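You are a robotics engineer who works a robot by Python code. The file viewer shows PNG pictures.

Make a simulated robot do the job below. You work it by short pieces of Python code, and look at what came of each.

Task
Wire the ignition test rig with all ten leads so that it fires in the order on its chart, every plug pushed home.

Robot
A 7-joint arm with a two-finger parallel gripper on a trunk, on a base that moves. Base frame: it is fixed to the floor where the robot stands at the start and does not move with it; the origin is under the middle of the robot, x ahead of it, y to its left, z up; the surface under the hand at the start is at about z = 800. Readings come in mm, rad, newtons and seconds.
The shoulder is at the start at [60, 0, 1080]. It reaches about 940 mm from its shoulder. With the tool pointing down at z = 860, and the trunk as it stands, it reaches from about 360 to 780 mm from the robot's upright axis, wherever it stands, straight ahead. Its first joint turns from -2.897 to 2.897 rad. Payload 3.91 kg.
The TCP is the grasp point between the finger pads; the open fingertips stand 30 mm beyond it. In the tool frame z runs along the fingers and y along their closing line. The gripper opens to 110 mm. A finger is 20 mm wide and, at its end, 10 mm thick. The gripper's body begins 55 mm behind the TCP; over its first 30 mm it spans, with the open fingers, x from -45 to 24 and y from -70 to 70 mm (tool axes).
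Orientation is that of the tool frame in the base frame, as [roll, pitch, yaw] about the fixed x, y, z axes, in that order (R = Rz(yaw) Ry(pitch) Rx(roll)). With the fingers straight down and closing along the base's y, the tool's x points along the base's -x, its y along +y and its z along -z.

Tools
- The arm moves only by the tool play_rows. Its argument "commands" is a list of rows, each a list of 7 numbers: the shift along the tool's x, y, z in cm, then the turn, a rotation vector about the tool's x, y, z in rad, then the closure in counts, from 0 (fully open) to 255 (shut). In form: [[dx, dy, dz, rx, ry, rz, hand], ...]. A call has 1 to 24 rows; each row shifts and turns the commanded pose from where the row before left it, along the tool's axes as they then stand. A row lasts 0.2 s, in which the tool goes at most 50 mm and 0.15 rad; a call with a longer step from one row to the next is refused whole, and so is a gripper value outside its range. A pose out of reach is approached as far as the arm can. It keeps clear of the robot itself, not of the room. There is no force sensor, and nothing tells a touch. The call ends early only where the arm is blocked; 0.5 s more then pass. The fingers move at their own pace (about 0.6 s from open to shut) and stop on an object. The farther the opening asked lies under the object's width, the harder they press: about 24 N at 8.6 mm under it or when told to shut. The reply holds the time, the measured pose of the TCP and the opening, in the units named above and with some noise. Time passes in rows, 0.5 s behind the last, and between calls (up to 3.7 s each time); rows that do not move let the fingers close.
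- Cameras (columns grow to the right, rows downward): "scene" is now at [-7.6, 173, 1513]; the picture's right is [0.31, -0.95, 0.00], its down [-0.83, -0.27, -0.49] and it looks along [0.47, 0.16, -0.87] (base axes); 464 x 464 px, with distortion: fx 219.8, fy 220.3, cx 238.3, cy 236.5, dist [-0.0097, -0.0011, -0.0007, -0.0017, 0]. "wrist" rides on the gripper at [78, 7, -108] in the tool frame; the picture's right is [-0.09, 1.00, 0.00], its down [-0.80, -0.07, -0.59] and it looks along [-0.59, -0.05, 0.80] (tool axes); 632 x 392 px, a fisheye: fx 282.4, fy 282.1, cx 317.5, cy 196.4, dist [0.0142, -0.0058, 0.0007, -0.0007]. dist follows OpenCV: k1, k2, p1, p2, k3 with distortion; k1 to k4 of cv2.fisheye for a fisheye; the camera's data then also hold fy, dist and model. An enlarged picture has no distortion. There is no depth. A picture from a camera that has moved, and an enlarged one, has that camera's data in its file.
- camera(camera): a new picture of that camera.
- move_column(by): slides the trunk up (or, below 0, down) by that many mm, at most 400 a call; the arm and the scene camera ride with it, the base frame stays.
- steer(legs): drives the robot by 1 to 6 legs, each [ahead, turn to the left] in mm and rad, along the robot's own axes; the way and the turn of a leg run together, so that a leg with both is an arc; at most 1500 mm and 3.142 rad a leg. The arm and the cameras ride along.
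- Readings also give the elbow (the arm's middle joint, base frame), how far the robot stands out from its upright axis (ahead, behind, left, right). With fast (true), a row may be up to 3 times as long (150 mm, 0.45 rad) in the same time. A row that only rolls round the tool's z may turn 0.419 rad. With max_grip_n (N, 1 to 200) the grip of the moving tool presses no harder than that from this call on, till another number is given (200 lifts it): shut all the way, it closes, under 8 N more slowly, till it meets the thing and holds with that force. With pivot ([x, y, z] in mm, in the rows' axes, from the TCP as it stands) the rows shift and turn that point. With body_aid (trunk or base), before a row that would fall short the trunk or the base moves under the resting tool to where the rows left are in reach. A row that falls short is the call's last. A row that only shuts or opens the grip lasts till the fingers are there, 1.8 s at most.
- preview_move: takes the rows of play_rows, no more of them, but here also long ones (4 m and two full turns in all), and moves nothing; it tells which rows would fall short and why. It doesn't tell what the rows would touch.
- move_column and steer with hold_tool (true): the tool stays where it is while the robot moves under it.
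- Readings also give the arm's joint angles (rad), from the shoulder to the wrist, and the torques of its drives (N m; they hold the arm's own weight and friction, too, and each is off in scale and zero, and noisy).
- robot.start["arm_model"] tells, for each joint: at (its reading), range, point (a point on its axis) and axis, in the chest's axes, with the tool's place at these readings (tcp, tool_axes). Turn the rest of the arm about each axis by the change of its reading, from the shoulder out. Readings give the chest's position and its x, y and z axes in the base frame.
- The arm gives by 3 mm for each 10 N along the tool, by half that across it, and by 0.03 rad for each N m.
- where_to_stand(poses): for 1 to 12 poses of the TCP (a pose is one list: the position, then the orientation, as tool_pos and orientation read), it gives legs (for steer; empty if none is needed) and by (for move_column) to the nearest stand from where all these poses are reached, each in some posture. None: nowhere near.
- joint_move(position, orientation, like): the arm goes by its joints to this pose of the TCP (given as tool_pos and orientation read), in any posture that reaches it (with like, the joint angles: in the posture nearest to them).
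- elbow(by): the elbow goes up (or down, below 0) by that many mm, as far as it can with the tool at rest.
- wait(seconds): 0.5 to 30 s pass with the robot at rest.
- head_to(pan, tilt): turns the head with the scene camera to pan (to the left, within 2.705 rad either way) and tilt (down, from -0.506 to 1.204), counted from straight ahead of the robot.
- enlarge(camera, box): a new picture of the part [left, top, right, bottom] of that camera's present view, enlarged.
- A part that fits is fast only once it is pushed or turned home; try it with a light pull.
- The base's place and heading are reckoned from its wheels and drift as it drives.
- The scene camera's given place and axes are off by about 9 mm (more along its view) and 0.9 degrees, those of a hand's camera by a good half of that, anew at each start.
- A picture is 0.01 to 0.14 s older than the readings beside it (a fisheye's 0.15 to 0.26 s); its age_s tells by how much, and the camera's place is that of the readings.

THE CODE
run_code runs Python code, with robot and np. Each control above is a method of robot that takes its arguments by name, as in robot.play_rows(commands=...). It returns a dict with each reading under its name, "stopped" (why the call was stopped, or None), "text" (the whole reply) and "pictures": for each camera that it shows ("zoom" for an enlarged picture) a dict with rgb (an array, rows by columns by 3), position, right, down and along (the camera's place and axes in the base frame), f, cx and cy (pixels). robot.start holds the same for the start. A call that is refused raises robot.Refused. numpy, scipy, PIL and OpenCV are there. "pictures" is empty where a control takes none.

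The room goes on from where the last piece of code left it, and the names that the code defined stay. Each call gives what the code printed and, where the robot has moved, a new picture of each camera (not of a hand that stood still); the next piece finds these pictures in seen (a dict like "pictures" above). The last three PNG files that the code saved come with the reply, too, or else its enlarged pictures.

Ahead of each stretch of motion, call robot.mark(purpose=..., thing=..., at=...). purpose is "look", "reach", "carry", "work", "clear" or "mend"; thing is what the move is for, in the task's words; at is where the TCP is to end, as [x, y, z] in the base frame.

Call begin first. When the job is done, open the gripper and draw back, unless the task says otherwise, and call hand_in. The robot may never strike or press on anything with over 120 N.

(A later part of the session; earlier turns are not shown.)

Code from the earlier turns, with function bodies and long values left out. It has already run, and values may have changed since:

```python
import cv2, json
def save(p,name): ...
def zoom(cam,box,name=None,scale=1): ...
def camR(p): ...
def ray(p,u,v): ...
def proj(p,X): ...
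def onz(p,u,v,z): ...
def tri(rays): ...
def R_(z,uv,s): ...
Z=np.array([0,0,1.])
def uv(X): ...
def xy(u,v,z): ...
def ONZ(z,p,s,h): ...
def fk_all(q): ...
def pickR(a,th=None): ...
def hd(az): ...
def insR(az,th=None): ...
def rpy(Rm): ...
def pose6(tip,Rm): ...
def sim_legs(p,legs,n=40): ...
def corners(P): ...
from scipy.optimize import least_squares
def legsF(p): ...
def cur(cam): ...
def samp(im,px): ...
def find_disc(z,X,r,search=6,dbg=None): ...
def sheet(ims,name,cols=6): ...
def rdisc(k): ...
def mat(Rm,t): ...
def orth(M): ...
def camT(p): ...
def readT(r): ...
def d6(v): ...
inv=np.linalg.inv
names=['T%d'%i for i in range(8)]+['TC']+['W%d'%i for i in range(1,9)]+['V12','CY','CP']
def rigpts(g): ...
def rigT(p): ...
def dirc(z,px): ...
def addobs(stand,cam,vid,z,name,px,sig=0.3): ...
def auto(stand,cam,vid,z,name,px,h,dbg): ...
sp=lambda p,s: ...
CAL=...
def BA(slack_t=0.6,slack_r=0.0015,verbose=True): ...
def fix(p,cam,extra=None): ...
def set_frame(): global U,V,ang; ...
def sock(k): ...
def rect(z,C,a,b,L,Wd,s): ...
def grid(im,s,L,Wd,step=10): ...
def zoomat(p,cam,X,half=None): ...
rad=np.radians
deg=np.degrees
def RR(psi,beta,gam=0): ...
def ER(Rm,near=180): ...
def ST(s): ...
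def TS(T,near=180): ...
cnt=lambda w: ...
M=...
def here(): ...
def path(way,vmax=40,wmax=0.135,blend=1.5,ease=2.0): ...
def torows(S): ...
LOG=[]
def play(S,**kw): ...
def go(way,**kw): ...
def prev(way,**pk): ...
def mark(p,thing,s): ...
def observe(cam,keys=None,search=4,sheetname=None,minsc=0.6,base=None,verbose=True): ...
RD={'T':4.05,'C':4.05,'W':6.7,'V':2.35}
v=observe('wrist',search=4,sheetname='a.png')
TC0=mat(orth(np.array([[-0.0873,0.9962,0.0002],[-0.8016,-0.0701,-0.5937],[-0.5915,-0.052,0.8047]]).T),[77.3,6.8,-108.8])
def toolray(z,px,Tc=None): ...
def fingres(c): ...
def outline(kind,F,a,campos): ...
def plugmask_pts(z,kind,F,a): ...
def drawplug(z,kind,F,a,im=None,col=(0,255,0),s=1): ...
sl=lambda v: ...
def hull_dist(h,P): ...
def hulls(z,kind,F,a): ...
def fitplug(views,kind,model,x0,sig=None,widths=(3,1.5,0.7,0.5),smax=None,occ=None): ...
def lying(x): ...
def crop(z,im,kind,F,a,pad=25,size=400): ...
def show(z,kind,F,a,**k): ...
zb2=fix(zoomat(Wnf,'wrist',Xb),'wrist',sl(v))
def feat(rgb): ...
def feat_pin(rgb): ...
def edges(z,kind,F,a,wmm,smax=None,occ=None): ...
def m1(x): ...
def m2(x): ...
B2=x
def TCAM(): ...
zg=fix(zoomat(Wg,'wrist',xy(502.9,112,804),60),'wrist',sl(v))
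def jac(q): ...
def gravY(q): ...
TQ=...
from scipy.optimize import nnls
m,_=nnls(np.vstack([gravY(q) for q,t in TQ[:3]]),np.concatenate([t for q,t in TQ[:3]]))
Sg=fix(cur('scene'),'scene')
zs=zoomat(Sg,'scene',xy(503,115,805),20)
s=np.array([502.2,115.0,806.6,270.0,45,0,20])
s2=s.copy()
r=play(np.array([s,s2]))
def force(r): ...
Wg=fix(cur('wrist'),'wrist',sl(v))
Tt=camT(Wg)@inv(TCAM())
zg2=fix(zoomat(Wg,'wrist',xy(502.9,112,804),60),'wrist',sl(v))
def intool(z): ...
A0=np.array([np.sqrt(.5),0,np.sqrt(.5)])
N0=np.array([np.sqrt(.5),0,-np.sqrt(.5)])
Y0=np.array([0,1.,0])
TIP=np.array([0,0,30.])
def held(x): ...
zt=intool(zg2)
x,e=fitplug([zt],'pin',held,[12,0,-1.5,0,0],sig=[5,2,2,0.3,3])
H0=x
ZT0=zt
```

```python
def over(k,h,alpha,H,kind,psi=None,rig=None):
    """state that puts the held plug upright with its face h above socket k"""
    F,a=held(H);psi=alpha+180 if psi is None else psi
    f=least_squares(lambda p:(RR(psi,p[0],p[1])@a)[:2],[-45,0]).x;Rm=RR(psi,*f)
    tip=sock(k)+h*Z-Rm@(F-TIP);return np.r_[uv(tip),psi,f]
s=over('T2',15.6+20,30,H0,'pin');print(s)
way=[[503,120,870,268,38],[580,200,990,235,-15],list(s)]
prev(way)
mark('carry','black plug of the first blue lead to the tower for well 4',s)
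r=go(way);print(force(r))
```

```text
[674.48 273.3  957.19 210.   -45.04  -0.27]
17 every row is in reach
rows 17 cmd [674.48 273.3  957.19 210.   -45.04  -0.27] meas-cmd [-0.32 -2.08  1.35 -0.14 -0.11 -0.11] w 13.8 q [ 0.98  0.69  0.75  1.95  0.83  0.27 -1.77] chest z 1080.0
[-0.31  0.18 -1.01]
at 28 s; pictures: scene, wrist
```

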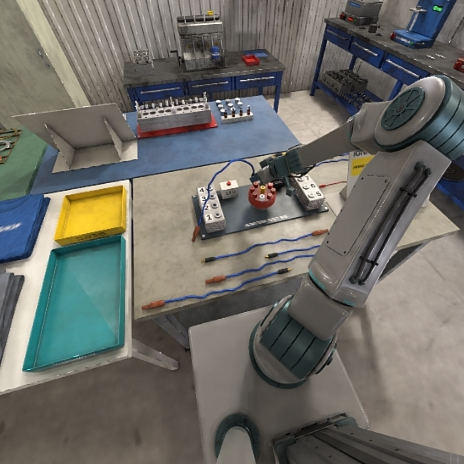

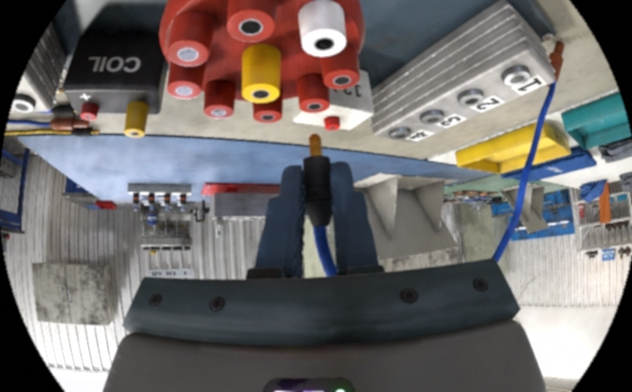

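```python
Sg=fix(cur('scene'),'scene');zs=zoom('scene',[180,140,300,260],'a.png',2)
zw=zoom('wrist',[255,60,375,180],'b.png',1.3)
v3=observe('wrist',search=5,sheetname='c.png');vs=observe('scene',search=3);BA(0.7,0.003)
```

```text
w3 [('T0', [1.38, 2.55]), ('T1', [1.91, 2.93]), ('T2', [2.52, 2.85]), ('T3', [2.93, 2.37]), ('T4', [2.77, 1.74]), ('T5', [2.23, 1.36]), ('T6', [1.54, 1.41]), ('T7', [1.21, 1.91]), ('TC', [2.24, 2.16]), ('W1', [1.39, 4.37]), ('W2', [1.94, 4.28]), ('W3', [2.77, 4.46]), ('W8', [1.75, -0.46]), ('V12', [3.54, 3.39]), ('CY', [3.64, 0.47]), ('CP', [3.13, -0.23])]
s4 [('T0', [0.34, -0.6]), ('T1', [0.63, -0.51]), ('T2', [0.58, -0.59]), ('T3', [0.27, -0.77]), ('T5', [0.5, -0.54]), ('T6', [0.56, -0.62]), ('T7', [0.31, -0.57]), ('TC', [0.44, -0.61]), ('W1', [0.7, -0.26]), ('W2', [0.83, -0.45]), ('W3', [0.47, -0.58]), ('W5', [0.24, -0.64]), ('W6', [0.07, -0.65])]
cost 29.425873572945708 412
G [  42.2    -0.      6.99  199.94   52.26   -0.98  -35.17  115.69  112.62  -37.1   117.66  -82.42  -15.1   120.03 -130.78  -31.34]
sd [0.04 0.   0.04 0.14 0.06 0.1  0.11 0.2  0.12 0.14 0.31 0.14 0.18 0.59 0.27 0.36]
rig 0 [574.37 387.21 910.95] 0.2266 [1.14 1.02 0.67]
rig 1 [582.57 389.61 910.75] 0.2463 [0.52 0.54 0.55]
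wrist [-0.56 -9.98  0.84] [1.27 1.94 1.75] sd [0.33 0.27 0.45] [1.48 1.75 1.71]
scene [2.71 4.37 3.8 ] [0.29 0.69 3.36] sd [1.33 1.05 0.89] [1.96 2.12 2.37]
S0 20 med 0.08 max 0.52 [ 0.15 -0.09  0.12] [0.48 0.81 0.99]
S2 19 med 0.12 max 0.20 [-0.21  0.05 -0.1 ] [-0.22 -0.22 -0.17]
W0 15 med 0.02 max 0.75 [ 0.09 -0.34  0.16] [ 2.15 -0.44 -1.6 ]
W1 16 med 0.07 max 0.67 [ 0.32  0.19 -0.89] [ 0.35 -0.09 -3.57]
s4 13 med 0.11 max 0.22 [0.1  0.09 0.01] [-0.23 -0.52 -0.45]
w2 8 med 0.08 max 0.23 [-0.06  0.27 -0.19] [-3.62 -1.94  5.43]
w3 16 med 0.02 max 0.09 [-0.94 -0.51  0.07] [ 1.5   1.45 -0.44]
at 28 s; pictures: a.png, b.png, c.png
```

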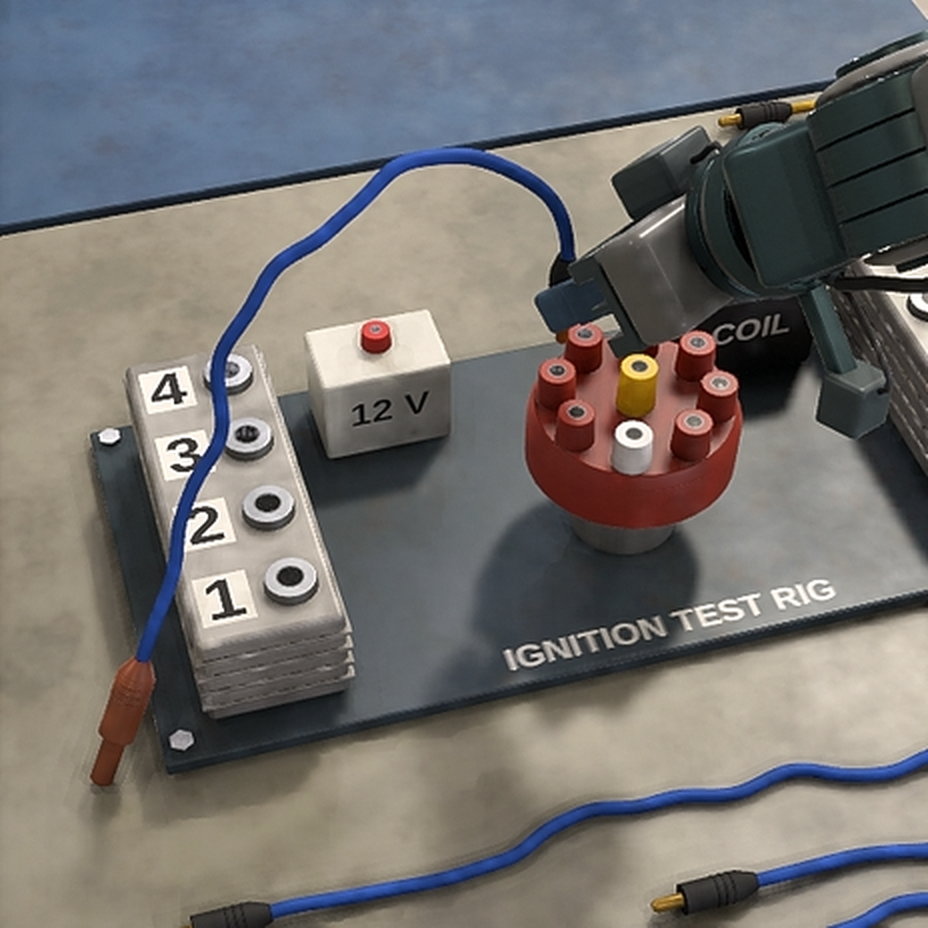

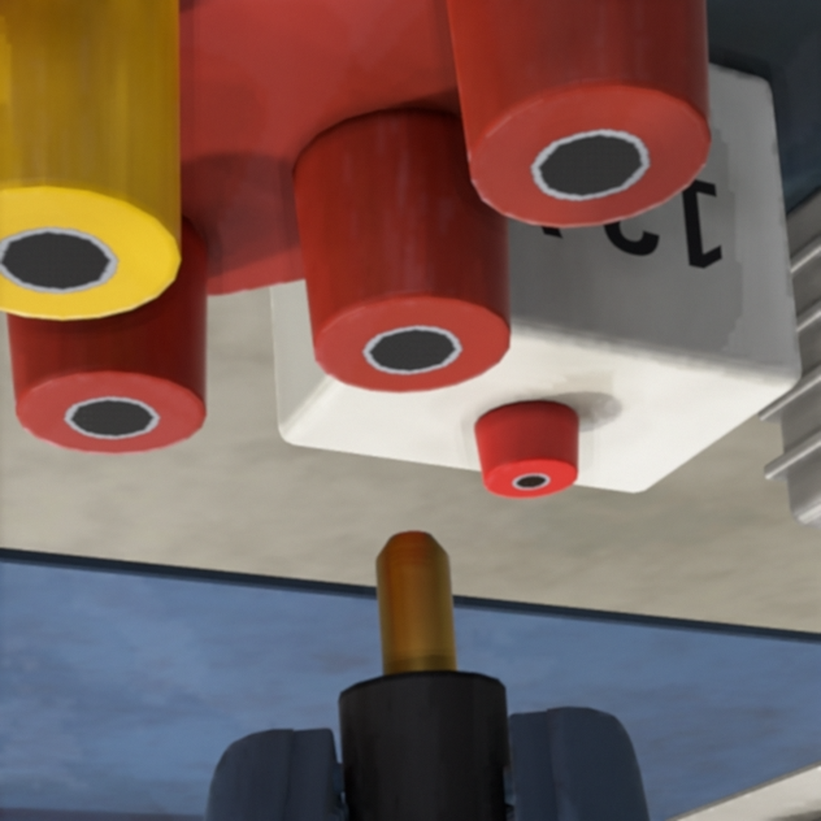

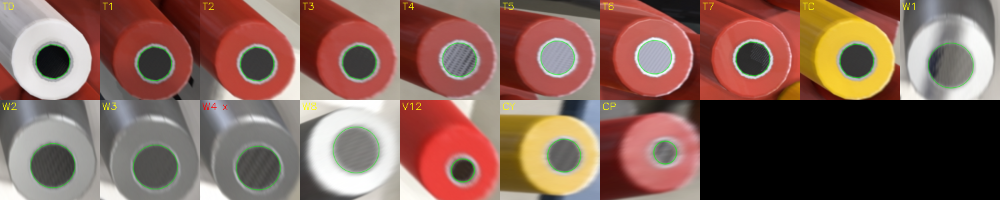

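```python
set_frame()
def handzoom(): return intool(robot.enlarge(camera='wrist',box=[265,118,371,236])['pictures']['zoom'])
zt=handzoom()
def heldp(H):
    """grip-pivot model: slip along, side, depth, pitch, yaw about a point 19 mm behind the face"""
    F0,a0=held(H)
    def f(x):
        a=a0+np.tan(rad(x[3]))*N0+np.tan(rad(x[4]))*Y0;a/=np.linalg.norm(a);return F0-19*a0+x[0]*A0+x[1]*Y0+x[2]*N0+19*a,a
    return f
def toH(F,a): d=F-TIP;return np.array([d@A0,d@Y0,d@N0,deg(np.arctan2(a@N0,a@A0)),deg(np.arctan2(a@Y0,a@A0))])
x,e=fitplug([zt],'pin',heldp(H0),np.zeros(5),sig=[2,1,.3,10,3],widths=(1.5,.7,.4));print(x,e);H1=toH(*heldp(H0)(x));print(H1)
a=rect(ZT0,TIP+3*A0-2*N0,A0,Y0,70,26,12);b=rect(zt,TIP+3*A0-2*N0,A0,Y0,70,26,12);b=(255*(b/255.)**0.6).astype(np.uint8);a=(255*(a/255.)**0.6).astype(np.uint8)
save(np.vstack([a,b]),'a.png')
Wv=fix(cur('wrist'),'wrist',sl(v3));Tt=camT(Wv)@inv(TCAM());print('tool',TS(Tt,210),here())
F,a=held(H1);Fw=Tt[:3,:3]@F+Tt[:3,3];aw=Tt[:3,:3]@a;print('tip-sock',uv(Fw+15.6*aw-sock('T2')),'axis',uv(aw))
Sv=fix(cur('scene'),'scene',sl(vs));zs=fix(zoomat(Sv,'scene',Fw,20),'scene',sl(vs))
save(np.hstack([show(zt,'pin',F,a),show(zs,'pin',Fw,aw,pad=40)]),'b.png')
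```

```text
[ 0.02 -0.07 -0.    1.21  0.12] (207, 0.05915292008330163, 0.8454106280193237)
[11.68 -0.22 -1.74  1.26 -0.15]
tool [674.96 272.67 956.51 209.96 -45.08  -0.26] [674.5  273.25 957.19 210.   -45.04  -0.27]
tip-sock [ 0.13 -1.52 18.49] axis [-0.02 -0.01 -1.  ]
at 28 s; pictures: a.png, b.png
```

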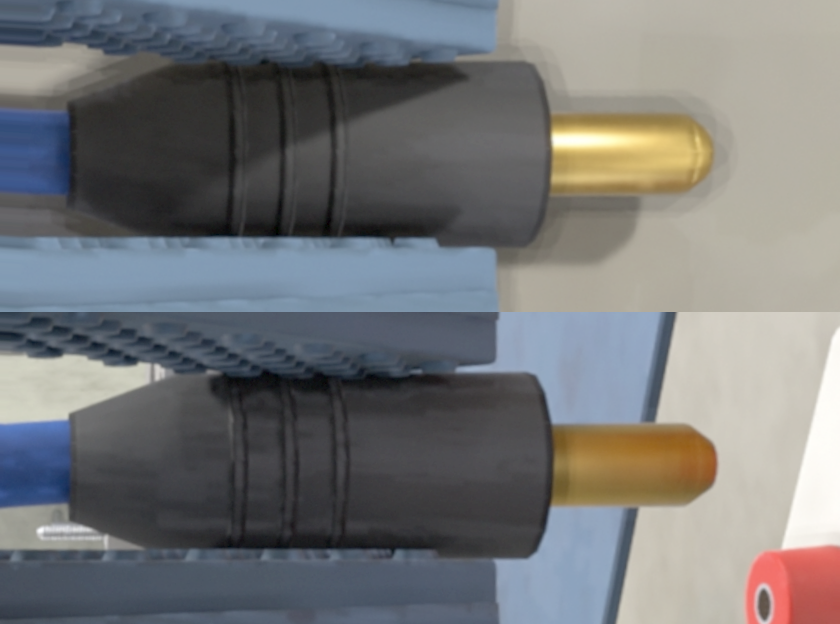

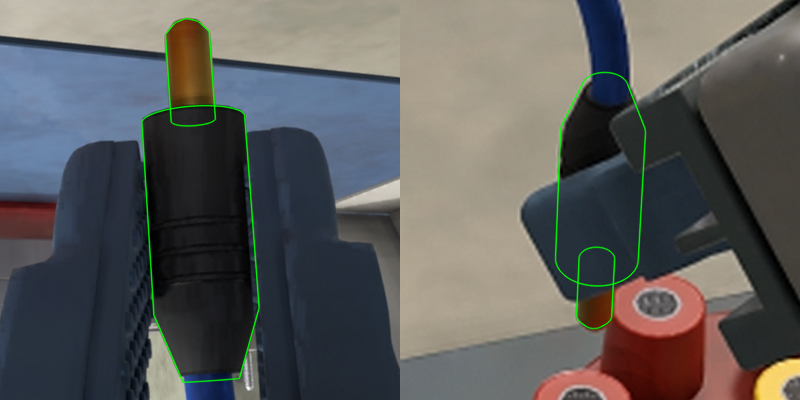

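```python
def pnp(cam,keys=None,search=4,minsc=0.6,sheetname=None,prior=(1.2,0.005),init=None):
    p=cur(cam);init=np.zeros(6) if init is None else init;pf=fix(p,cam,init);W,Hh=(632,392) if cam=='wrist' else (464,464);obs=[];dbg=[]
    for k in keys or [n for n in names if n not in USED]:
        X=sock(k);c=proj(pf,X)[0];cc=(X-pf['position'])@camR(pf)
        if cc[2]<0.35*np.linalg.norm(cc) or not(8<c[0]<W-8 and 8<c[1]<Hh-8): continue
        z=zoomat(pf,cam,X);zf=fix(z,cam,init);rd=RD[k[0] if k!='CP' else 'V'];o=find_disc(zf,X,rd,search,dbg);ok=o[3]>minsc and abs(o[2]-rd)<0.3
        cv2.putText(dbg[-1],k+('' if ok else ' x'),(3,14),0,0.5,(255,255,0) if ok else (255,0,0),1)
        if ok: obs.append((k,X,dirc(z,o[0]),np.hypot(0.3/z['f'],0.04/np.linalg.norm(cc))))
    if sheetname and dbg: sheet([cv2.resize(d,(80,80)) for d in dbg],sheetname,10)
    Tb=camT(fix(p,cam))
    def res(x,raw=False):
        Mi=inv(Tb@d6(x));o=[]
        for k,X,d,sg in obs:
            P=Mi[:3,:3]@X+Mi[:3,3];n=np.linalg.norm(P);o.append(P-n*d if raw else (P/n-d)/sg)
        if raw:return np.linalg.norm(o,axis=1) if o else np.zeros(1)
        e=np.concatenate(o) if o else np.zeros(0)
        return np.r_[np.sign(e)*3*np.sqrt(np.log1p((e/3)**2)),(x-init)/np.r_[[prior[0]]*3,[prior[1]]*3]]
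    f=least_squares(lambda x:np.r_[np.concatenate([np.zeros(0)]+[((lambda P:(P/np.linalg.norm(P)-d)/0.003)((inv(Tb@d6(x))@np.r_[X,1])[:3])) for k,X,d,sg in obs]),(x-init)/np.r_[[prior[0]]*3,[prior[1]]*3]],init,x_scale='jac',loss='soft_l1')
    f=least_squares(res,f.x,x_scale='jac');e=res(f.x,True)
    print('pnp',cam,[o[0] for o in obs],'med %.2f max %.2f'%(np.median(e),e.max()),'slack',f.x[:3],f.x[3:]*1000)
    return fix(p,cam,f.x),f.x
USED=set();HELD={}
PLEN={'pin':15.6,'boot':27.7}
def measure(k,name='a.png',scene=False,smax=None,refit=True):
    kind=HELD['kind'];Wv,x=pnp('wrist',init=HELD.get('slack'));HELD['slack']=x;Tt=camT(Wv)@inv(TCAM());zt=handzoom()
    if refit:
        x,e=fitplug([zt],kind,heldp(HELD['H0']),HELD.get('x',np.zeros(5)),sig=[2,1,.3,10,3],widths=(1.5,.7,.4),smax=smax);x[2]=0 if abs(x[2])>.5 else x[2];HELD['x']=x;HELD['H']=toH(*heldp(HELD['H0'])(x));print('grip change',x,e)
    F,a=held(HELD['H']);Fw=Tt[:3,:3]@F+Tt[:3,3];aw=Tt[:3,:3]@a;off=uv(Fw+PLEN[kind]*aw-sock(k))
    print('tool-cmd',TS(Tt,M['psi'])-here(),'\ntip-sock',off,'face gap %.2f'%(Fw-sock(k))[2],'lean deg',deg(uv(aw)[:2]),'F',force(M['last']))
    HELD.update(Tt=Tt,off=off,Fw=Fw,aw=aw)
    ims=[show(zt,kind,F,a,pad=70)]
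    if scene:
        Sv,xs=pnp('scene',search=3);zs=fix(zoomat(Sv,'scene',Fw,20),'scene',xs);ims.append(show(zs,kind,Fw,aw,pad=40))
    if name: save(np.hstack(ims),name)
    return off
def aim(k,h):
    """commanded state that brings the tip h above the socket, upright, allowing for the seen error"""
    s=over(k,h+PLEN[HELD['kind']],0,HELD['H'],HELD['kind'],psi=M['psi']);err=TS(HELD['Tt'],M['psi'])-here();err[3]=0
    return s-err
HELD.update(kind='pin',H0=H0,H=H1,Tt=Tt,slack=sl(v3))
s=aim('T2',3);print(s)
r=go([list(s)],vmax=12);measure('T2',scene=True)
```

```text
[673.86 274.54 941.67 210.   -46.22  -0.17]
rows 4 cmd [673.86 274.54 941.67 210.   -46.22  -0.17] meas-cmd [ 0.41 -0.39  1.81  0.02  0.16  0.02] w 13.8 q [ 1.02  0.76  0.81  1.97  0.84  0.21 -1.84] chest z 1080.0
pnp wrist ['T0', 'T1', 'T2', 'T3', 'T4', 'T5', 'T6', 'T7', 'TC', 'W1', 'W2', 'W3', 'W4', 'W8', 'V12', 'CY', 'CP'] med 0.05 max 0.19 slack [-0.54 -0.73 -0.34] [ 1.82 -0.54 -1.34]
grip change [ 0.02 -0.07  0.    1.37  0.11] (201, 0.06222454820309056, 0.8407960199004975)
tool-cmd [ 0.56  0.36 -0.13  0.06  0.19  0.07] 
tip-sock [-0.06  0.82  3.54] face gap 19.14 lean deg [-0.3  -0.26] F [-0.5   0.43 -1.23]
pnp scene ['T0', 'T1', 'T2', 'T6', 'T7', 'W1', 'W2', 'W3', 'W5', 'W6', 'V12'] med 0.12 max 0.16 slack [ 0.32  0.49 -0.03] [ 0.18 -0.74 -0.56]
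at 30 s; pictures: scene, wrist, a.png
```

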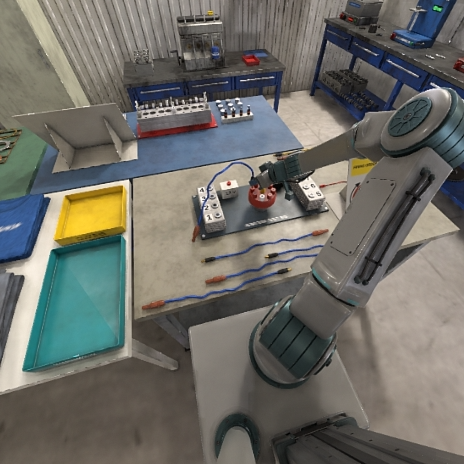

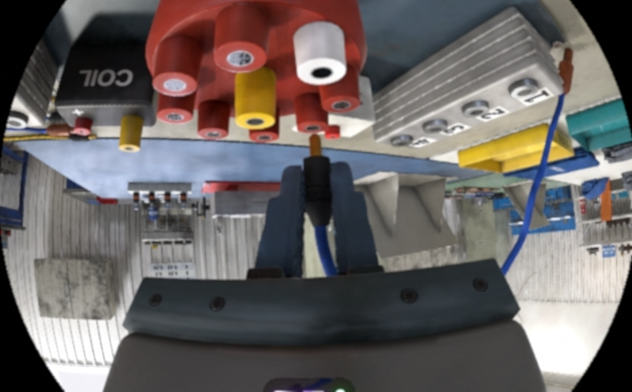

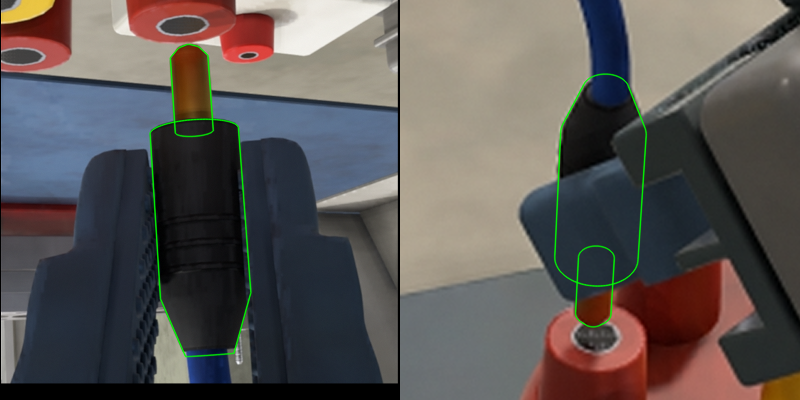

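```python
def shift(du=0,dv=0,dz=0,w=None):
    s=np.r_[here(),M['w'] if w is None else w];s[:3]+=[du,dv,dz];return s
o=HELD['off'];mark('work','push the black plug into its tower',shift(-o[0],-o[1],-19))
r=play(np.array([shift(-o[0],-o[1],-1.5),shift(-o[0],-o[1],-4.5),shift(-o[0],-o[1],-8),shift(-o[0],-o[1],-11.5)]))
def occ_below(k,Tt):
    """hides what is under the socket's face"""
    def f(z,P):
        Ti=inv(Tt);S=sock(k);ring=np.array([S+[4*np.cos(t),4*np.sin(t),0] for t in np.linspace(0,6.28,12)]+[S+[12*np.cos(t),12*np.sin(t),-40] for t in np.linspace(0,6.28,12)])
        h=proj(z,ring@Ti[:3,:3].T+Ti[:3,3]);h=h[cv2.convexHull(h.astype(np.float32),returnPoints=False)[:,0]];return hull_dist(h,P)<8
    return f
def measure(k,name='a.png',scene=False,smax=None,refit=True,keys=None):
    kind=HELD['kind'];Wv,x=pnp('wrist',init=HELD.get('slack'),keys=keys);HELD['slack']=x;Tt=camT(Wv)@inv(TCAM());zt=handzoom()
    if refit:
        x,e=fitplug([zt],kind,heldp(HELD['H0']),HELD.get('x',np.zeros(5)),sig=[2,1,.3,6,3],widths=(1.5,.7,.4),smax=smax,occ=occ_below(k,Tt));x[2]=0;HELD['x']=x;HELD['H']=toH(*heldp(HELD['H0'])(x));print('grip change',x,e)
    F,a=held(HELD['H']);Fw=Tt[:3,:3]@F+Tt[:3,3];aw=Tt[:3,:3]@a;off=uv(Fw+PLEN[kind]*aw-sock(k))
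    print('tool-cmd',TS(Tt,M['psi'])-here(),'\ntip-sock',off,'face-sock',uv(Fw-sock(k)),'lean deg',deg(uv(aw)[:2]),'F',force(M['last']))
    HELD.update(Tt=Tt,off=off,Fw=Fw,aw=aw,zt=zt)
    ims=[show(zt,kind,F,a,pad=70)]
    if scene:
        Sv,xs=pnp('scene',search=3);zs=fix(zoomat(Sv,'scene',Fw,20),'scene',xs);ims.append(show(zs,kind,Fw,aw,pad=40))
    if name: save(np.hstack(ims),name)
    return off
measure('T2',scene=True)
```

```text
rows 4 cmd [673.92 273.72 930.17 210.   -46.22  -0.17] meas-cmd [-0.5  -1.02  2.64 -0.03  0.1   0.06] w 13.8 q [ 1.03  0.79  0.82  1.97  0.84  0.18 -1.86] chest z 1080.0
pnp wrist ['T0', 'T1', 'T5', 'T6', 'TC', 'W1', 'W2', 'W3', 'W4', 'W8', 'V12', 'CP'] med 0.04 max 0.11 slack [-0.91  0.38  0.55] [ 1.9   2.12 -2.59]
grip change [ 0.01 -0.08  0.   -0.75  0.06] (162, 0.043910684205099804, 0.8271604938271605)
tool-cmd [0.15 0.1  1.77 0.04 0.1  0.05] 
tip-sock [ 0.75  0.38 -6.03] face-sock [0.3  0.15 9.56] lean deg [1.64 0.83] F [-0.49  1.26  3.22]
pnp scene ['T0', 'T1', 'T6', 'T7', 'W1', 'W2', 'W3', 'W5', 'W6', 'V12'] med 0.12 max 0.17 slack [ 0.47  0.4  -0.  ] [ 0.21 -0.83 -0.55]
at 31 s; pictures: scene, wrist, a.png
```

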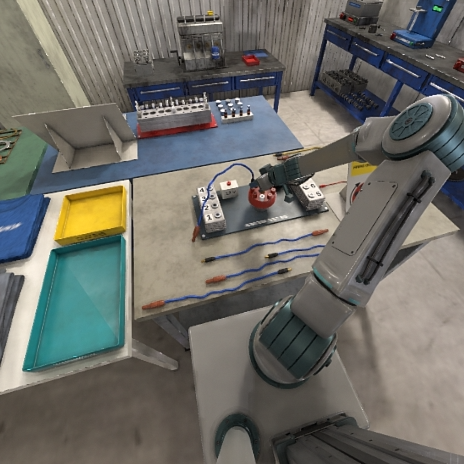

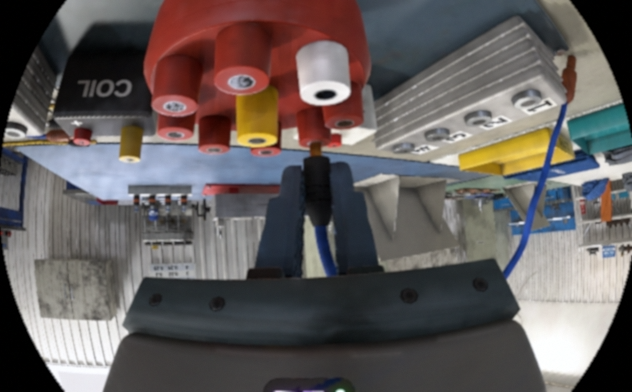

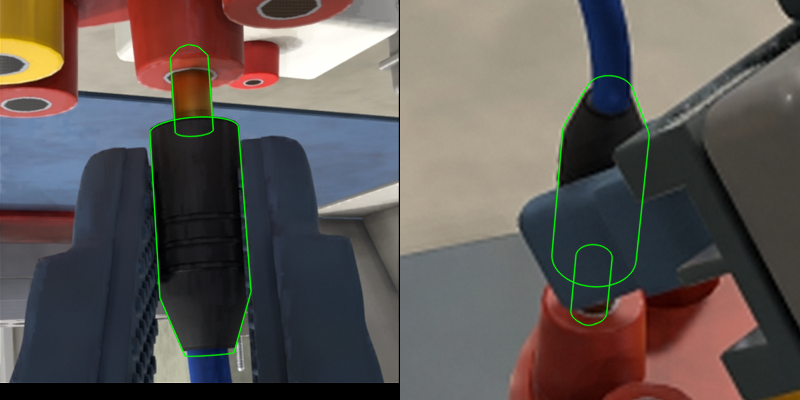

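```python
r=play(np.array([shift(-.1,-.1,-3.5),shift(-.2,-.1,-7.5),shift(-.2,-.1,-11),shift(-.2,-.1,-13)]))
measure('T2',scene=False)
zz=zoom('wrist',[280,120,350,190],'b.png')
```

```text
rows 4 cmd [673.72 273.62 917.17 210.   -46.22  -0.17] meas-cmd [-0.33 -0.97  6.47  0.01 -0.53  0.14] w 13.7 q [ 1.05  0.83  0.85  1.97  0.83  0.15 -1.88] chest z 1080.7
pnp wrist [] med 0.00 max 0.00 slack [-0.91  0.38  0.55] [ 1.9   2.12 -2.59]
grip change [-0.01 -0.07  0.   -1.95  0.12] (142, 0.04992908348726443, 0.8098591549295775)
tool-cmd [ 1.22 -0.05  7.3   0.19 -0.46  0.23] 
tip-sock [  2.49   0.6  -13.4 ] face-sock [1.62 0.16 2.17] lean deg [3.22 1.61] F [-0.81  0.76 14.49]
at 32 s; pictures: scene, wrist, a.png, b.png
```

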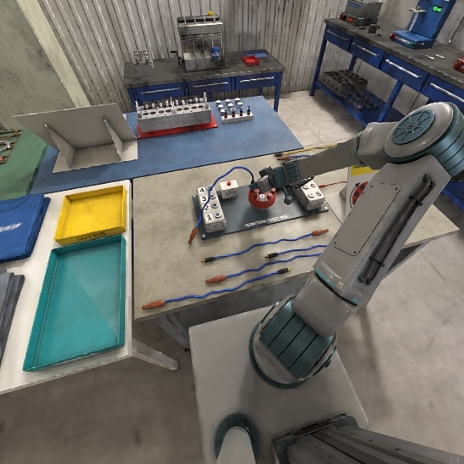

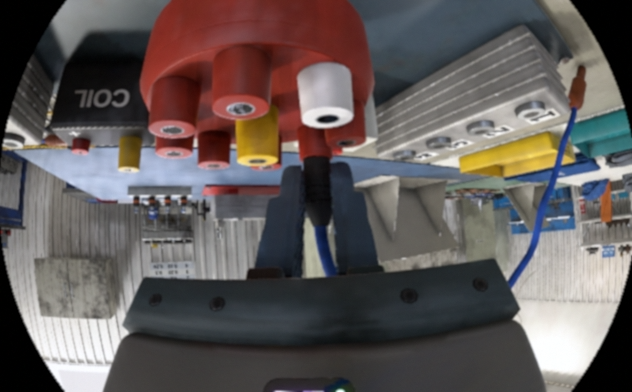

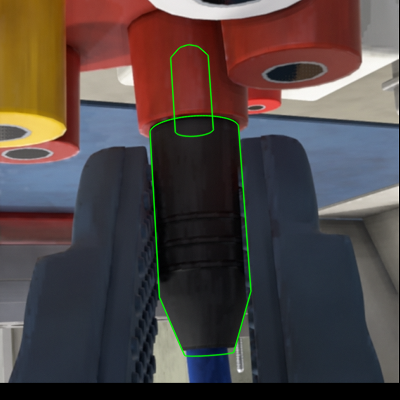

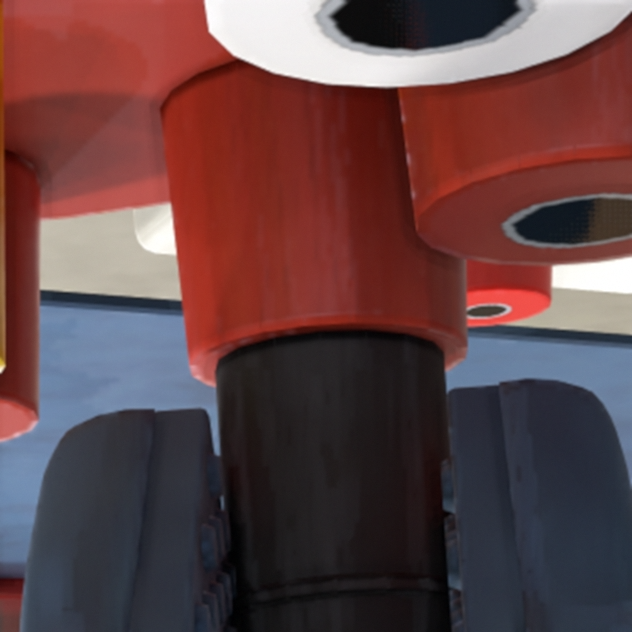

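```python
USED.add('T2')
Wv,x=pnp('wrist',search=9,sheetname='b.png',prior=(2.5,0.01),init=HELD['slack']);HELD['slack']=x
measure('T2',scene=True,refit=False)
```

```text
pnp wrist ['T0', 'T1', 'T5', 'T6', 'T7', 'TC', 'W1', 'W2', 'W3', 'W8', 'V12', 'CP'] med 0.05 max 0.12 slack [-0.08 -1.87  0.07] [ 2.31 -0.03 -2.07]
pnp wrist ['T0', 'T1', 'T3', 'T4', 'T5', 'T6', 'T7', 'TC', 'W1', 'W2', 'W3', 'W4', 'W8', 'V12', 'CY', 'CP'] med 0.04 max 0.13 slack [-0.1  -1.87  0.08] [ 2.39  0.1  -2.15]
tool-cmd [ 0.26  0.2   5.02  0.07 -0.44  0.23] 
tip-sock [  1.52   0.84 -15.69] face-sock [ 0.65  0.4  -0.12] lean deg [3.19 1.6 ] F [-0.81  0.76 14.49]
pnp scene ['T0', 'T1', 'T6', 'T7', 'W1', 'W2', 'W3', 'W5', 'W6', 'V12'] med 0.12 max 0.20 slack [ 0.33  0.35 -0.08] [ 0.16 -0.7  -0.66]
at 32 s; pictures: b.png, a.png
```

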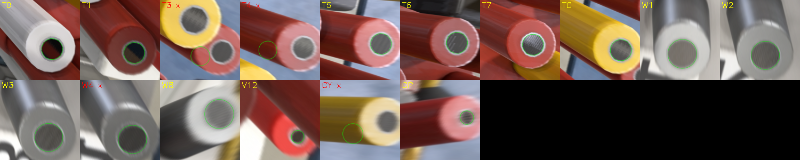

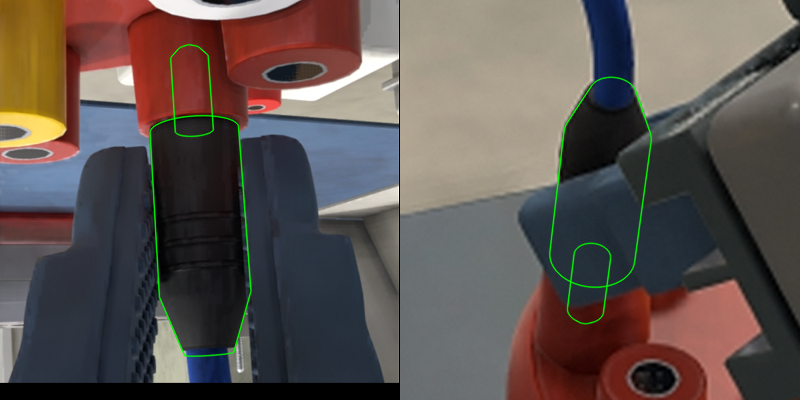

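```python
def pnp2(cam,init=None,**k):
    import io,contextlib
    with contextlib.redirect_stdout(io.StringIO()): _,x=pnp(cam,search=9,prior=(2.0,0.008),init=init,keys=k.get('keys'))
    return pnp(cam,search=3,prior=(2.0,0.008),init=x,**k)
def measure(k,name='a.png',scene=False,smax=None,refit=True,keys=None):
    kind=HELD['kind'];Wv,x=pnp2('wrist',keys=keys);HELD['slack']=x;Tt=camT(Wv)@inv(TCAM());zt=handzoom()
    if refit:
        x,e=fitplug([zt],kind,heldp(HELD['H0']),HELD.get('x',np.zeros(5)),sig=[2,1,.3,6 if refit is True else 0.2,3],widths=(1.5,.7,.4),smax=smax,occ=occ_below(k,Tt));x[2]=0;HELD['x']=x;HELD['H']=toH(*heldp(HELD['H0'])(x));print('grip change',x,e)
    F,a=held(HELD['H']);Fw=Tt[:3,:3]@F+Tt[:3,3];aw=Tt[:3,:3]@a;off=uv(Fw+PLEN[kind]*aw-sock(k))
    print('tool-cmd',TS(Tt,M['psi'])-here(),'\ntip-sock',off,'face-sock',uv(Fw-sock(k)),'lean deg',deg(uv(aw)[:2]),'F',force(M['last']))
    HELD.update(Tt=Tt,off=off,Fw=Fw,aw=aw,zt=zt)
    ims=[show(zt,kind,F,a,pad=70)]
    if scene:
        Sv,xs=pnp('scene',search=3);zs=fix(zoomat(Sv,'scene',Fw,20),'scene',xs);ims.append(show(zs,kind,Fw,aw,pad=40))
    if name: save(np.hstack(ims),name)
    return off
HELD['x']=np.array([0,-.07,0,1.0,.1])
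mark('work','light pull on the black plug',shift(0,0,6.8))
r=play(np.array([shift(0,0,4),shift(0,0,6.8)]))
measure('T2',refit='axial')
```

```text
rows 2 cmd [673.72 273.62 923.97 210.   -46.22  -0.17] meas-cmd [-0.17 -0.88 -0.3  -0.22 -0.07  0.14] w 13.7 q [ 1.04  0.82  0.84  1.97  0.83  0.16 -1.87] chest z 1079.1
pnp wrist ['T0', 'T1', 'T3', 'T4', 'T5', 'T6', 'T7', 'TC', 'W1', 'W2', 'W3', 'W4', 'W8', 'V12', 'CY', 'CP'] med 0.02 max 0.13 slack [ 0.13 -1.68  1.05] [ 2.28  2.12 -2.68]
grip change [-0.06 -0.07  0.    0.99  0.27] (142, 0.06724999603352327, 0.8309859154929577)
tool-cmd [ 0.43  0.31 -1.75 -0.09  0.21  0.21] 
tip-sock [ -0.15  -0.01 -15.7 ] face-sock [-0.15  0.   -0.1 ] lean deg [ 0.   -0.05] F [ 1.95 -0.78 -2.02]
at 33 s; pictures: scene, wrist, a.png
```

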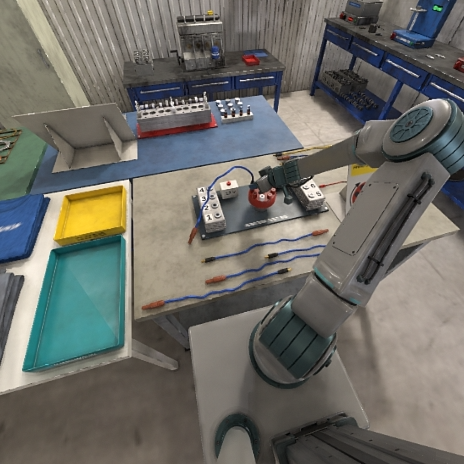

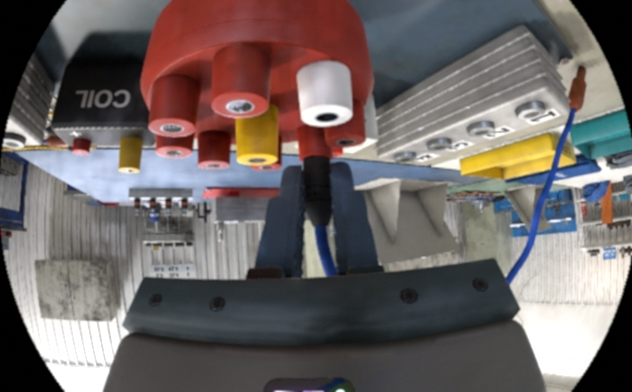

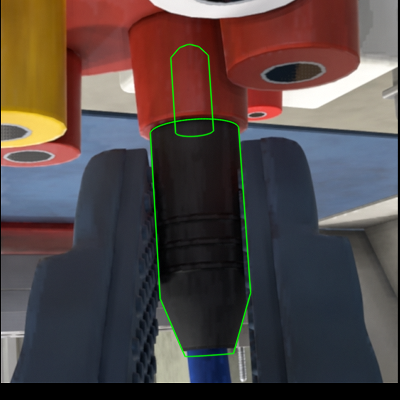

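```python
def free(x): return xy(*x[:3]),np.cos(rad(x[4]))*hd(rad(x[3]))-np.sin(rad(x[4]))*Z   # face u,v,z, azimuth, dip
def fromends(kind,tip,back):
    a=(tip-back)/np.linalg.norm(tip-back);F=tip-a*PLEN[kind];au=uv(a);return np.r_[uv(F),deg(np.arctan2(au[1],au[0])),deg(-np.arcsin(au[2]))]
Wv=fix(cur('wrist'),'wrist',HELD['slack']);Sv,xs=pnp('scene',search=3)
tip,e1=tri([ray(Wv,582,67),ray(Sv,189.5,243.5)]);back,e2=tri([ray(Wv,574,108),ray(Sv,195,229)]);print(uv(tip),uv(back),e1,e2,np.linalg.norm(tip-back))
x0=fromends('boot',tip,back);C=(tip+back)/2
za=fix(zoomat(Wv,'wrist',C,30),'wrist',HELD['slack']);zb=fix(zoomat(Sv,'scene',C,30),'scene',xs)
x,e=fitplug([za,zb],'boot',free,x0,widths=(5,3,1.5,.8));print(x0,x,e);BP=x
save(np.hstack([show(za,'boot',*free(x)),show(zb,'boot',*free(x))]),'a.png')
zs=zoom('scene',[180,140,300,260],'b.png',1.5)
```

```text
pnp scene ['T0', 'T1', 'T6', 'T7', 'W1', 'W2', 'W3', 'W5', 'W6'] med 0.10 max 0.16 slack [0.18 0.18 0.04] [-0.07 -0.69 -0.67]
[557.61 565.37 798.  ] [581.01 531.46 851.43] [0.2770987394225938, 0.2770987394228008] [0.8510686335849986, 0.8510686335850441] 67.47096104598246
[567.22 551.45 819.94 124.62  52.37] [568.09 551.45 821.21 123.09  49.4 ] (545, 0.26419243334102765, 0.41651376146788993)
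at 33 s; pictures: a.png, b.png
```

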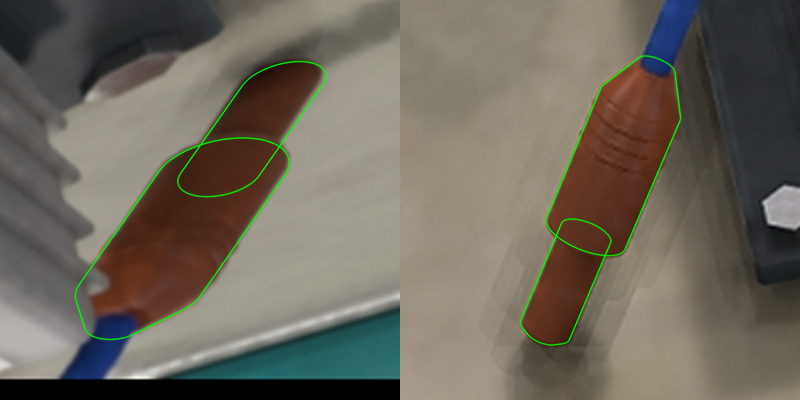

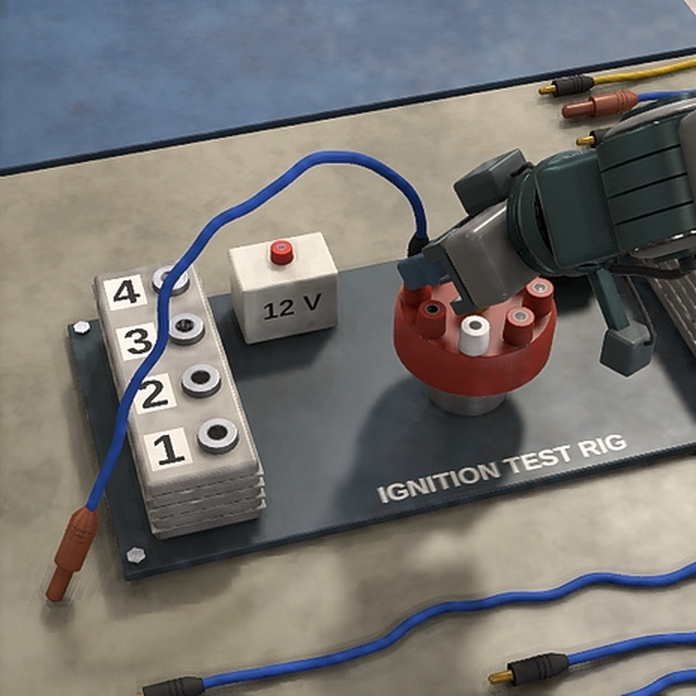

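```python
GR={'pin':12.0,'boot':14.0}
def graspstate(kind,x,back=0,w=None,near=None,dn=0.0):
    F,a=free(x);psi=x[3]+360*np.round(((M['psi'] if near is None else near)-x[3])/360);beta=45-x[4];Rm=RR(psi,beta)
    tip=F-a*GR[kind]+dn*(Rm@N0)-back*Rm[:,2];return np.r_[uv(tip),psi,beta,0,w if w is not None else (32 if kind=='pin' else 38)]
def backoff(d,w=None,dz=0):
    s=np.r_[here(),M['w'] if w is None else w];s[:3]-=d*uv(M['T'][:3,2]);s[2]+=dz;return s
def release(w):
    s=shift(0,0,-1.5);s2=s.copy();s2[6]=w;return play(np.array([s2,s2]))
g=graspstate('boot',BP,back=55);print(g)
way=[list(backoff(55,23)),[560,260,1020,190,-35,0,30],[510,450,1000,145,-15,0,38],list(g+[-12,18,35,0,0,0,0]),list(g)]
prev(way)
mark('clear','black plug in its tower',backoff(55));release(23)
mark('reach','boot of the first blue lead',g)
r=go(way)
```

```text
[570.76 547.35 886.67 123.09  -4.4    0.    38.  ]
18 every row is in reach
rows 2 cmd [673.72 273.62 922.47 210.   -46.22  -0.17] meas-cmd [-1.46 -0.19  1.92 -0.14 -0.13  0.06] w 22.9 q [ 1.05  0.82  0.84  1.98  0.83  0.15 -1.87] chest z 1079.5
rows 18 cmd [570.76 547.35 886.67 123.09  -4.4    0.  ] meas-cmd [-2.59  0.31  2.61  0.34  0.04  0.26] w 37.2 q [-0.29  0.6   0.14  1.87 -0.24  0.67  1.56] chest z 1079.3
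at 38 s; pictures: scene, wrist
```

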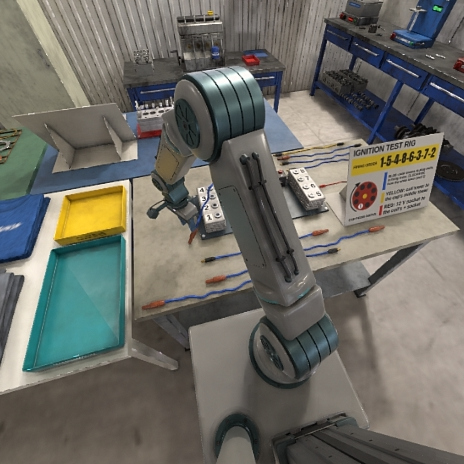

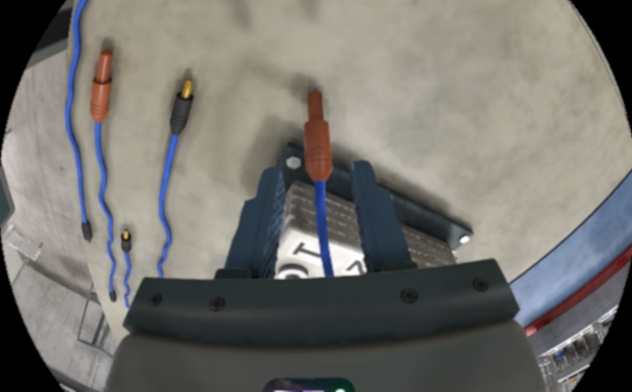

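```python
def look_plug(kind,x0,scene=True,sig=None,widths=(4,2,1,.6),name='a.png',xs=None):
    Wv=fix(cur('wrist'),'wrist');Tt=camT(Wv)@inv(TCAM());F,a=free(x0);C=F-5*a
    vs=[fix(zoomat(Wv,'wrist',C,62),'wrist')]
    if scene:
        Sv=fix(cur('scene'),'scene',SS);vs.append(fix(zoomat(Sv,'scene',C,30),'scene',SS))
    x,e=fitplug(vs,kind,free,x0,sig=sig,widths=widths);err=TS(Tt,M['psi'])-here();print('plug',x,e,'tool-cmd',err)
    if name: save(np.hstack([show(z,kind,*free(x)) for z in vs]),name)
    return x,err
SS=xs
x,err=look_plug('boot',BP)
x1,_=look_plug('boot',x,scene=False,name=None,widths=(1,.6))
```

```text
plug [567.71 549.81 824.86 122.49  51.26] (473, 0.21922406539721495, 0.48625792811839325) tool-cmd [-1.83  1.1   1.11  0.18 -0.02  0.15]
plug [568.3  548.34 821.22 122.35  50.14] (290, 0.10300677069202532, 0.7827586206896552) tool-cmd [-1.83  1.1   1.11  0.18 -0.02  0.15]
at 38 s; pictures: a.png
```

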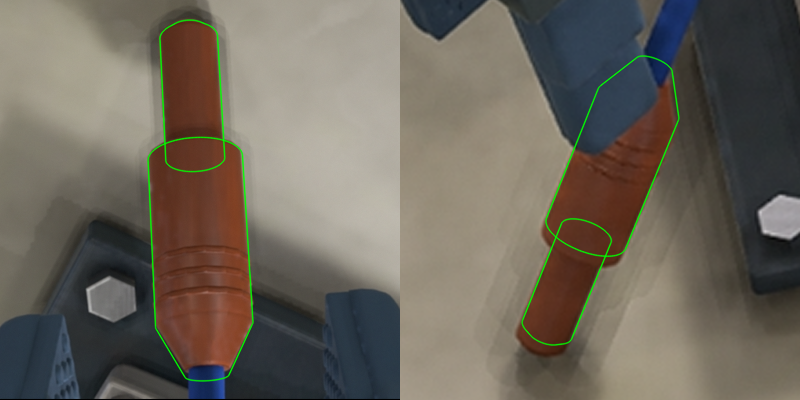

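```python
def grab(kind,x,err,dn=0,w=None,vmax=25):
    g=graspstate(kind,x,dn=dn,w=w);g[:3]-=err[:3]*[0.7,0.7,1];S=path([list(g)],vmax=vmax);c=g.copy();c[6]=0
    r=play(np.vstack([S,c]));print('F',force(r));return r
def inhand(kind,H,sig=(5,2,3,3,3),name='a.png'):
    zt=handzoom(kind);x,e=fitplug([zt],kind,held,H,sig=list(sig));print('in hand',x,e)
    HELD.clear();HELD.update(kind=kind,H0=x,H=x,zt0=zt)
    if name: save(show(zt,kind,*held(x),size=500),name)
def handzoom(kind=None):
    kind=kind or HELD['kind'];return intool(robot.enlarge(camera='wrist',box=[265,118,371,236] if kind!='boot' else [250,100,386,236])['pictures']['zoom'])
r=grab('boot',x1,err,dn=-3)
inhand('boot',[14,0,3,0,0])
```

```text
rows 6 cmd [575.61 538.04 828.94 122.35  -5.14   0.  ] meas-cmd [-0.41  1.26  3.08  0.02  0.04 -0.03] w 18.5 q [-0.32  0.72  0.08  1.87 -0.27  0.55  1.59] chest z 1079.3
F [-0.74 -0.43 -0.57]
in hand [15.08 -0.34  3.13  4.08 -0.17] (267, 0.06628111864668243, 0.7078651685393258)
at 40 s; pictures: scene, wrist, a.png
```

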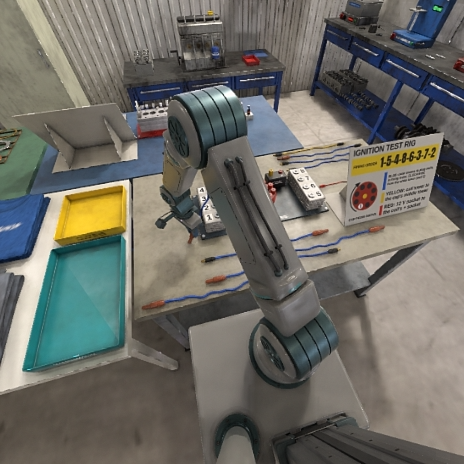

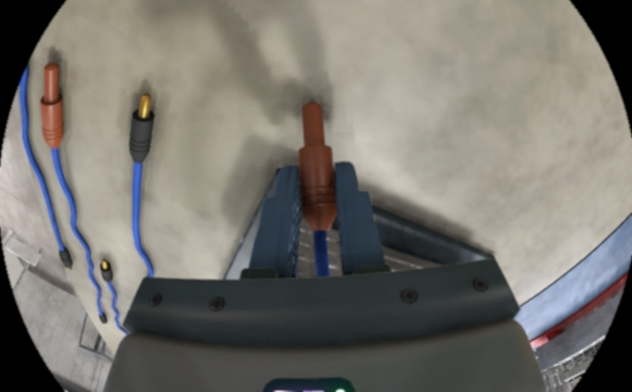

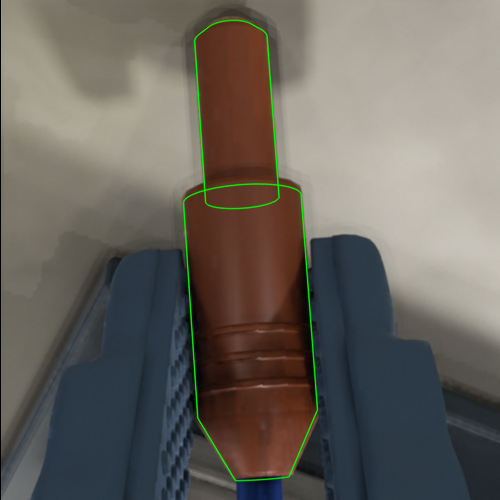

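```python
HELD['H']=HELD['H0']=np.array([15.3,-0.3,3.0,1.0,-0.1])
s=over('W4',27.7+12,-75,HELD['H'],'boot');print(s)
way=[[600,540,910,120,-15],[715,505,975,112,-35],list(s+[-8,8,22,0,0,0]),list(s)]
prev(way)
mark('carry','boot of the first blue lead to well 4',s)
r=go(way)
measure('W4',scene=True,refit=False)
```

```text
[764.49 433.18 930.63 105.   -46.    -0.1 ]
10 every row is in reach
rows 10 cmd [764.49 433.18 930.63 105.   -46.    -0.1 ] meas-cmd [-1.15 -0.5   0.44 -0.02  0.22 -0.04] w 18.5 q [-0.52  1.02 -0.33  1.15 -0.59  1.12  1.92] chest z 1080.7
pnp wrist ['T0', 'T1', 'T3', 'T5', 'T7', 'W1', 'W2', 'W3', 'W4', 'W7'] med 0.06 max 0.19 slack [ 3.1  -0.64 -3.21] [ 2.98  0.08 -1.85]
tool-cmd [ 1.93  4.27 -0.49  0.05  0.32  0.02] 
tip-sock [ 1.85  4.49 11.53] face-sock [ 1.9   4.35 39.23] lean deg [-0.1  0.3] F [ 0.13 -0.65 -1.4 ]
pnp scene ['T0', 'T1', 'T3', 'T4', 'T5', 'T6', 'T7', 'TC', 'W5', 'W6', 'W7', 'W8', 'V12', 'CY', 'CP'] med 0.11 max 0.21 slack [-0.11 -0.27 -0.31] [-0.52 -0.44  0.19]
at 42 s; pictures: scene, wrist, a.png
```

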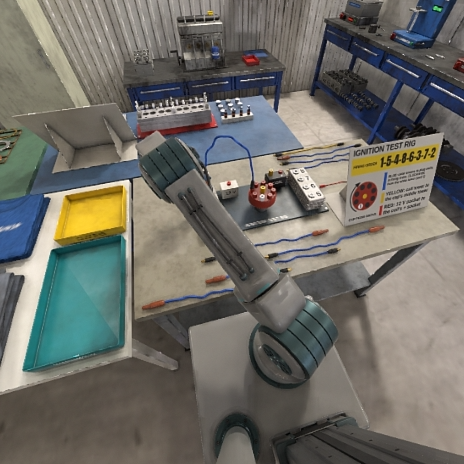

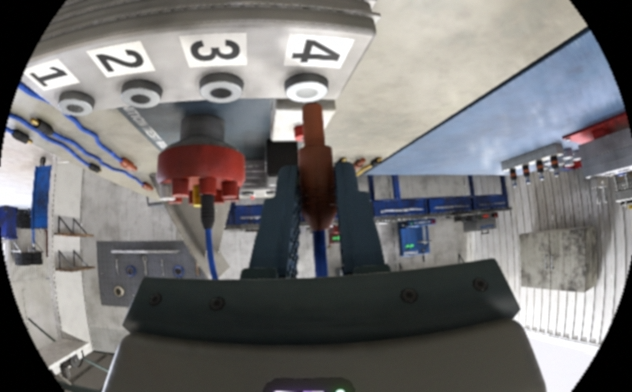

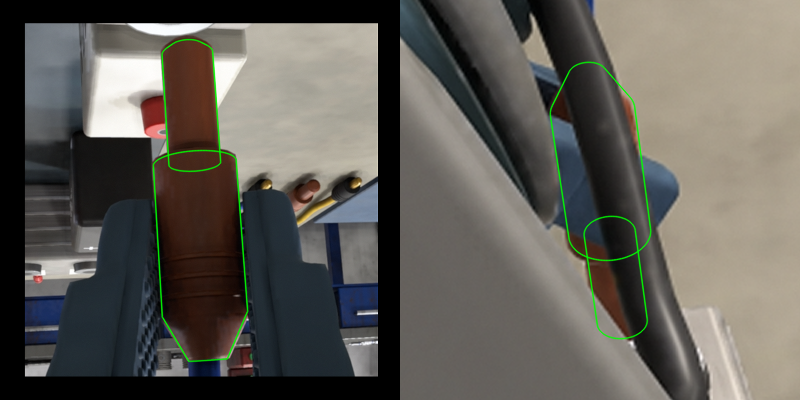

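```python
zt=HELD['zt'];zt0=HELD['zt0']
g_=lambda b:(255*(b/255.)**0.55).astype(np.uint8)
a=rect(zt0,TIP+6*A0+3*N0,A0,Y0,90,26,11);b=rect(zt,TIP+6*A0+3*N0,A0,Y0,90,26,11)
F,ax=lying([B2[0],B2[1],806.6,B2[3]]);c=rect(zb2,F-9*ax,ax,np.cross(ax,Z),90,26,11)
save(np.vstack([grid(g_(i),11,90,26,5) for i in(a,b,c)]),'a.png')
for z in(zt0,zt):
    for H in([15,0,3,0,0],[15.5,0,3,-3,0],[15,0,3,4,0]): print(fitplug([z],'boot',held,H,sig=[5,2,5,10,3],widths=(2,1.5,1,.6)))
print(uv(zb2['position']-F))
```

```text
(array([14.61, -0.32,  3.12,  7.42, -0.07]), (284, 0.07873259983606012, 0.704225352112676))
(array([14.38, -0.31,  3.6 ,  7.19,  0.01]), (285, 0.08769463100015237, 0.6912280701754386))
(array([14.29, -0.31,  3.61,  7.8 ,  0.03]), (286, 0.08876182155154341, 0.6958041958041958))
(array([14.74, -0.38,  5.77, -0.26, -0.02]), (258, 0.07509920265487068, 0.748062015503876))
(array([14.75, -0.38,  5.72, -0.2 , -0.03]), (258, 0.07672735519836654, 0.7635658914728682))
(array([14.72, -0.38,  5.72, -0.04, -0.03]), (259, 0.08262501979593774, 0.752895752895753))
[ 40.83 104.41 227.63]
at 42 s; pictures: a.png
```

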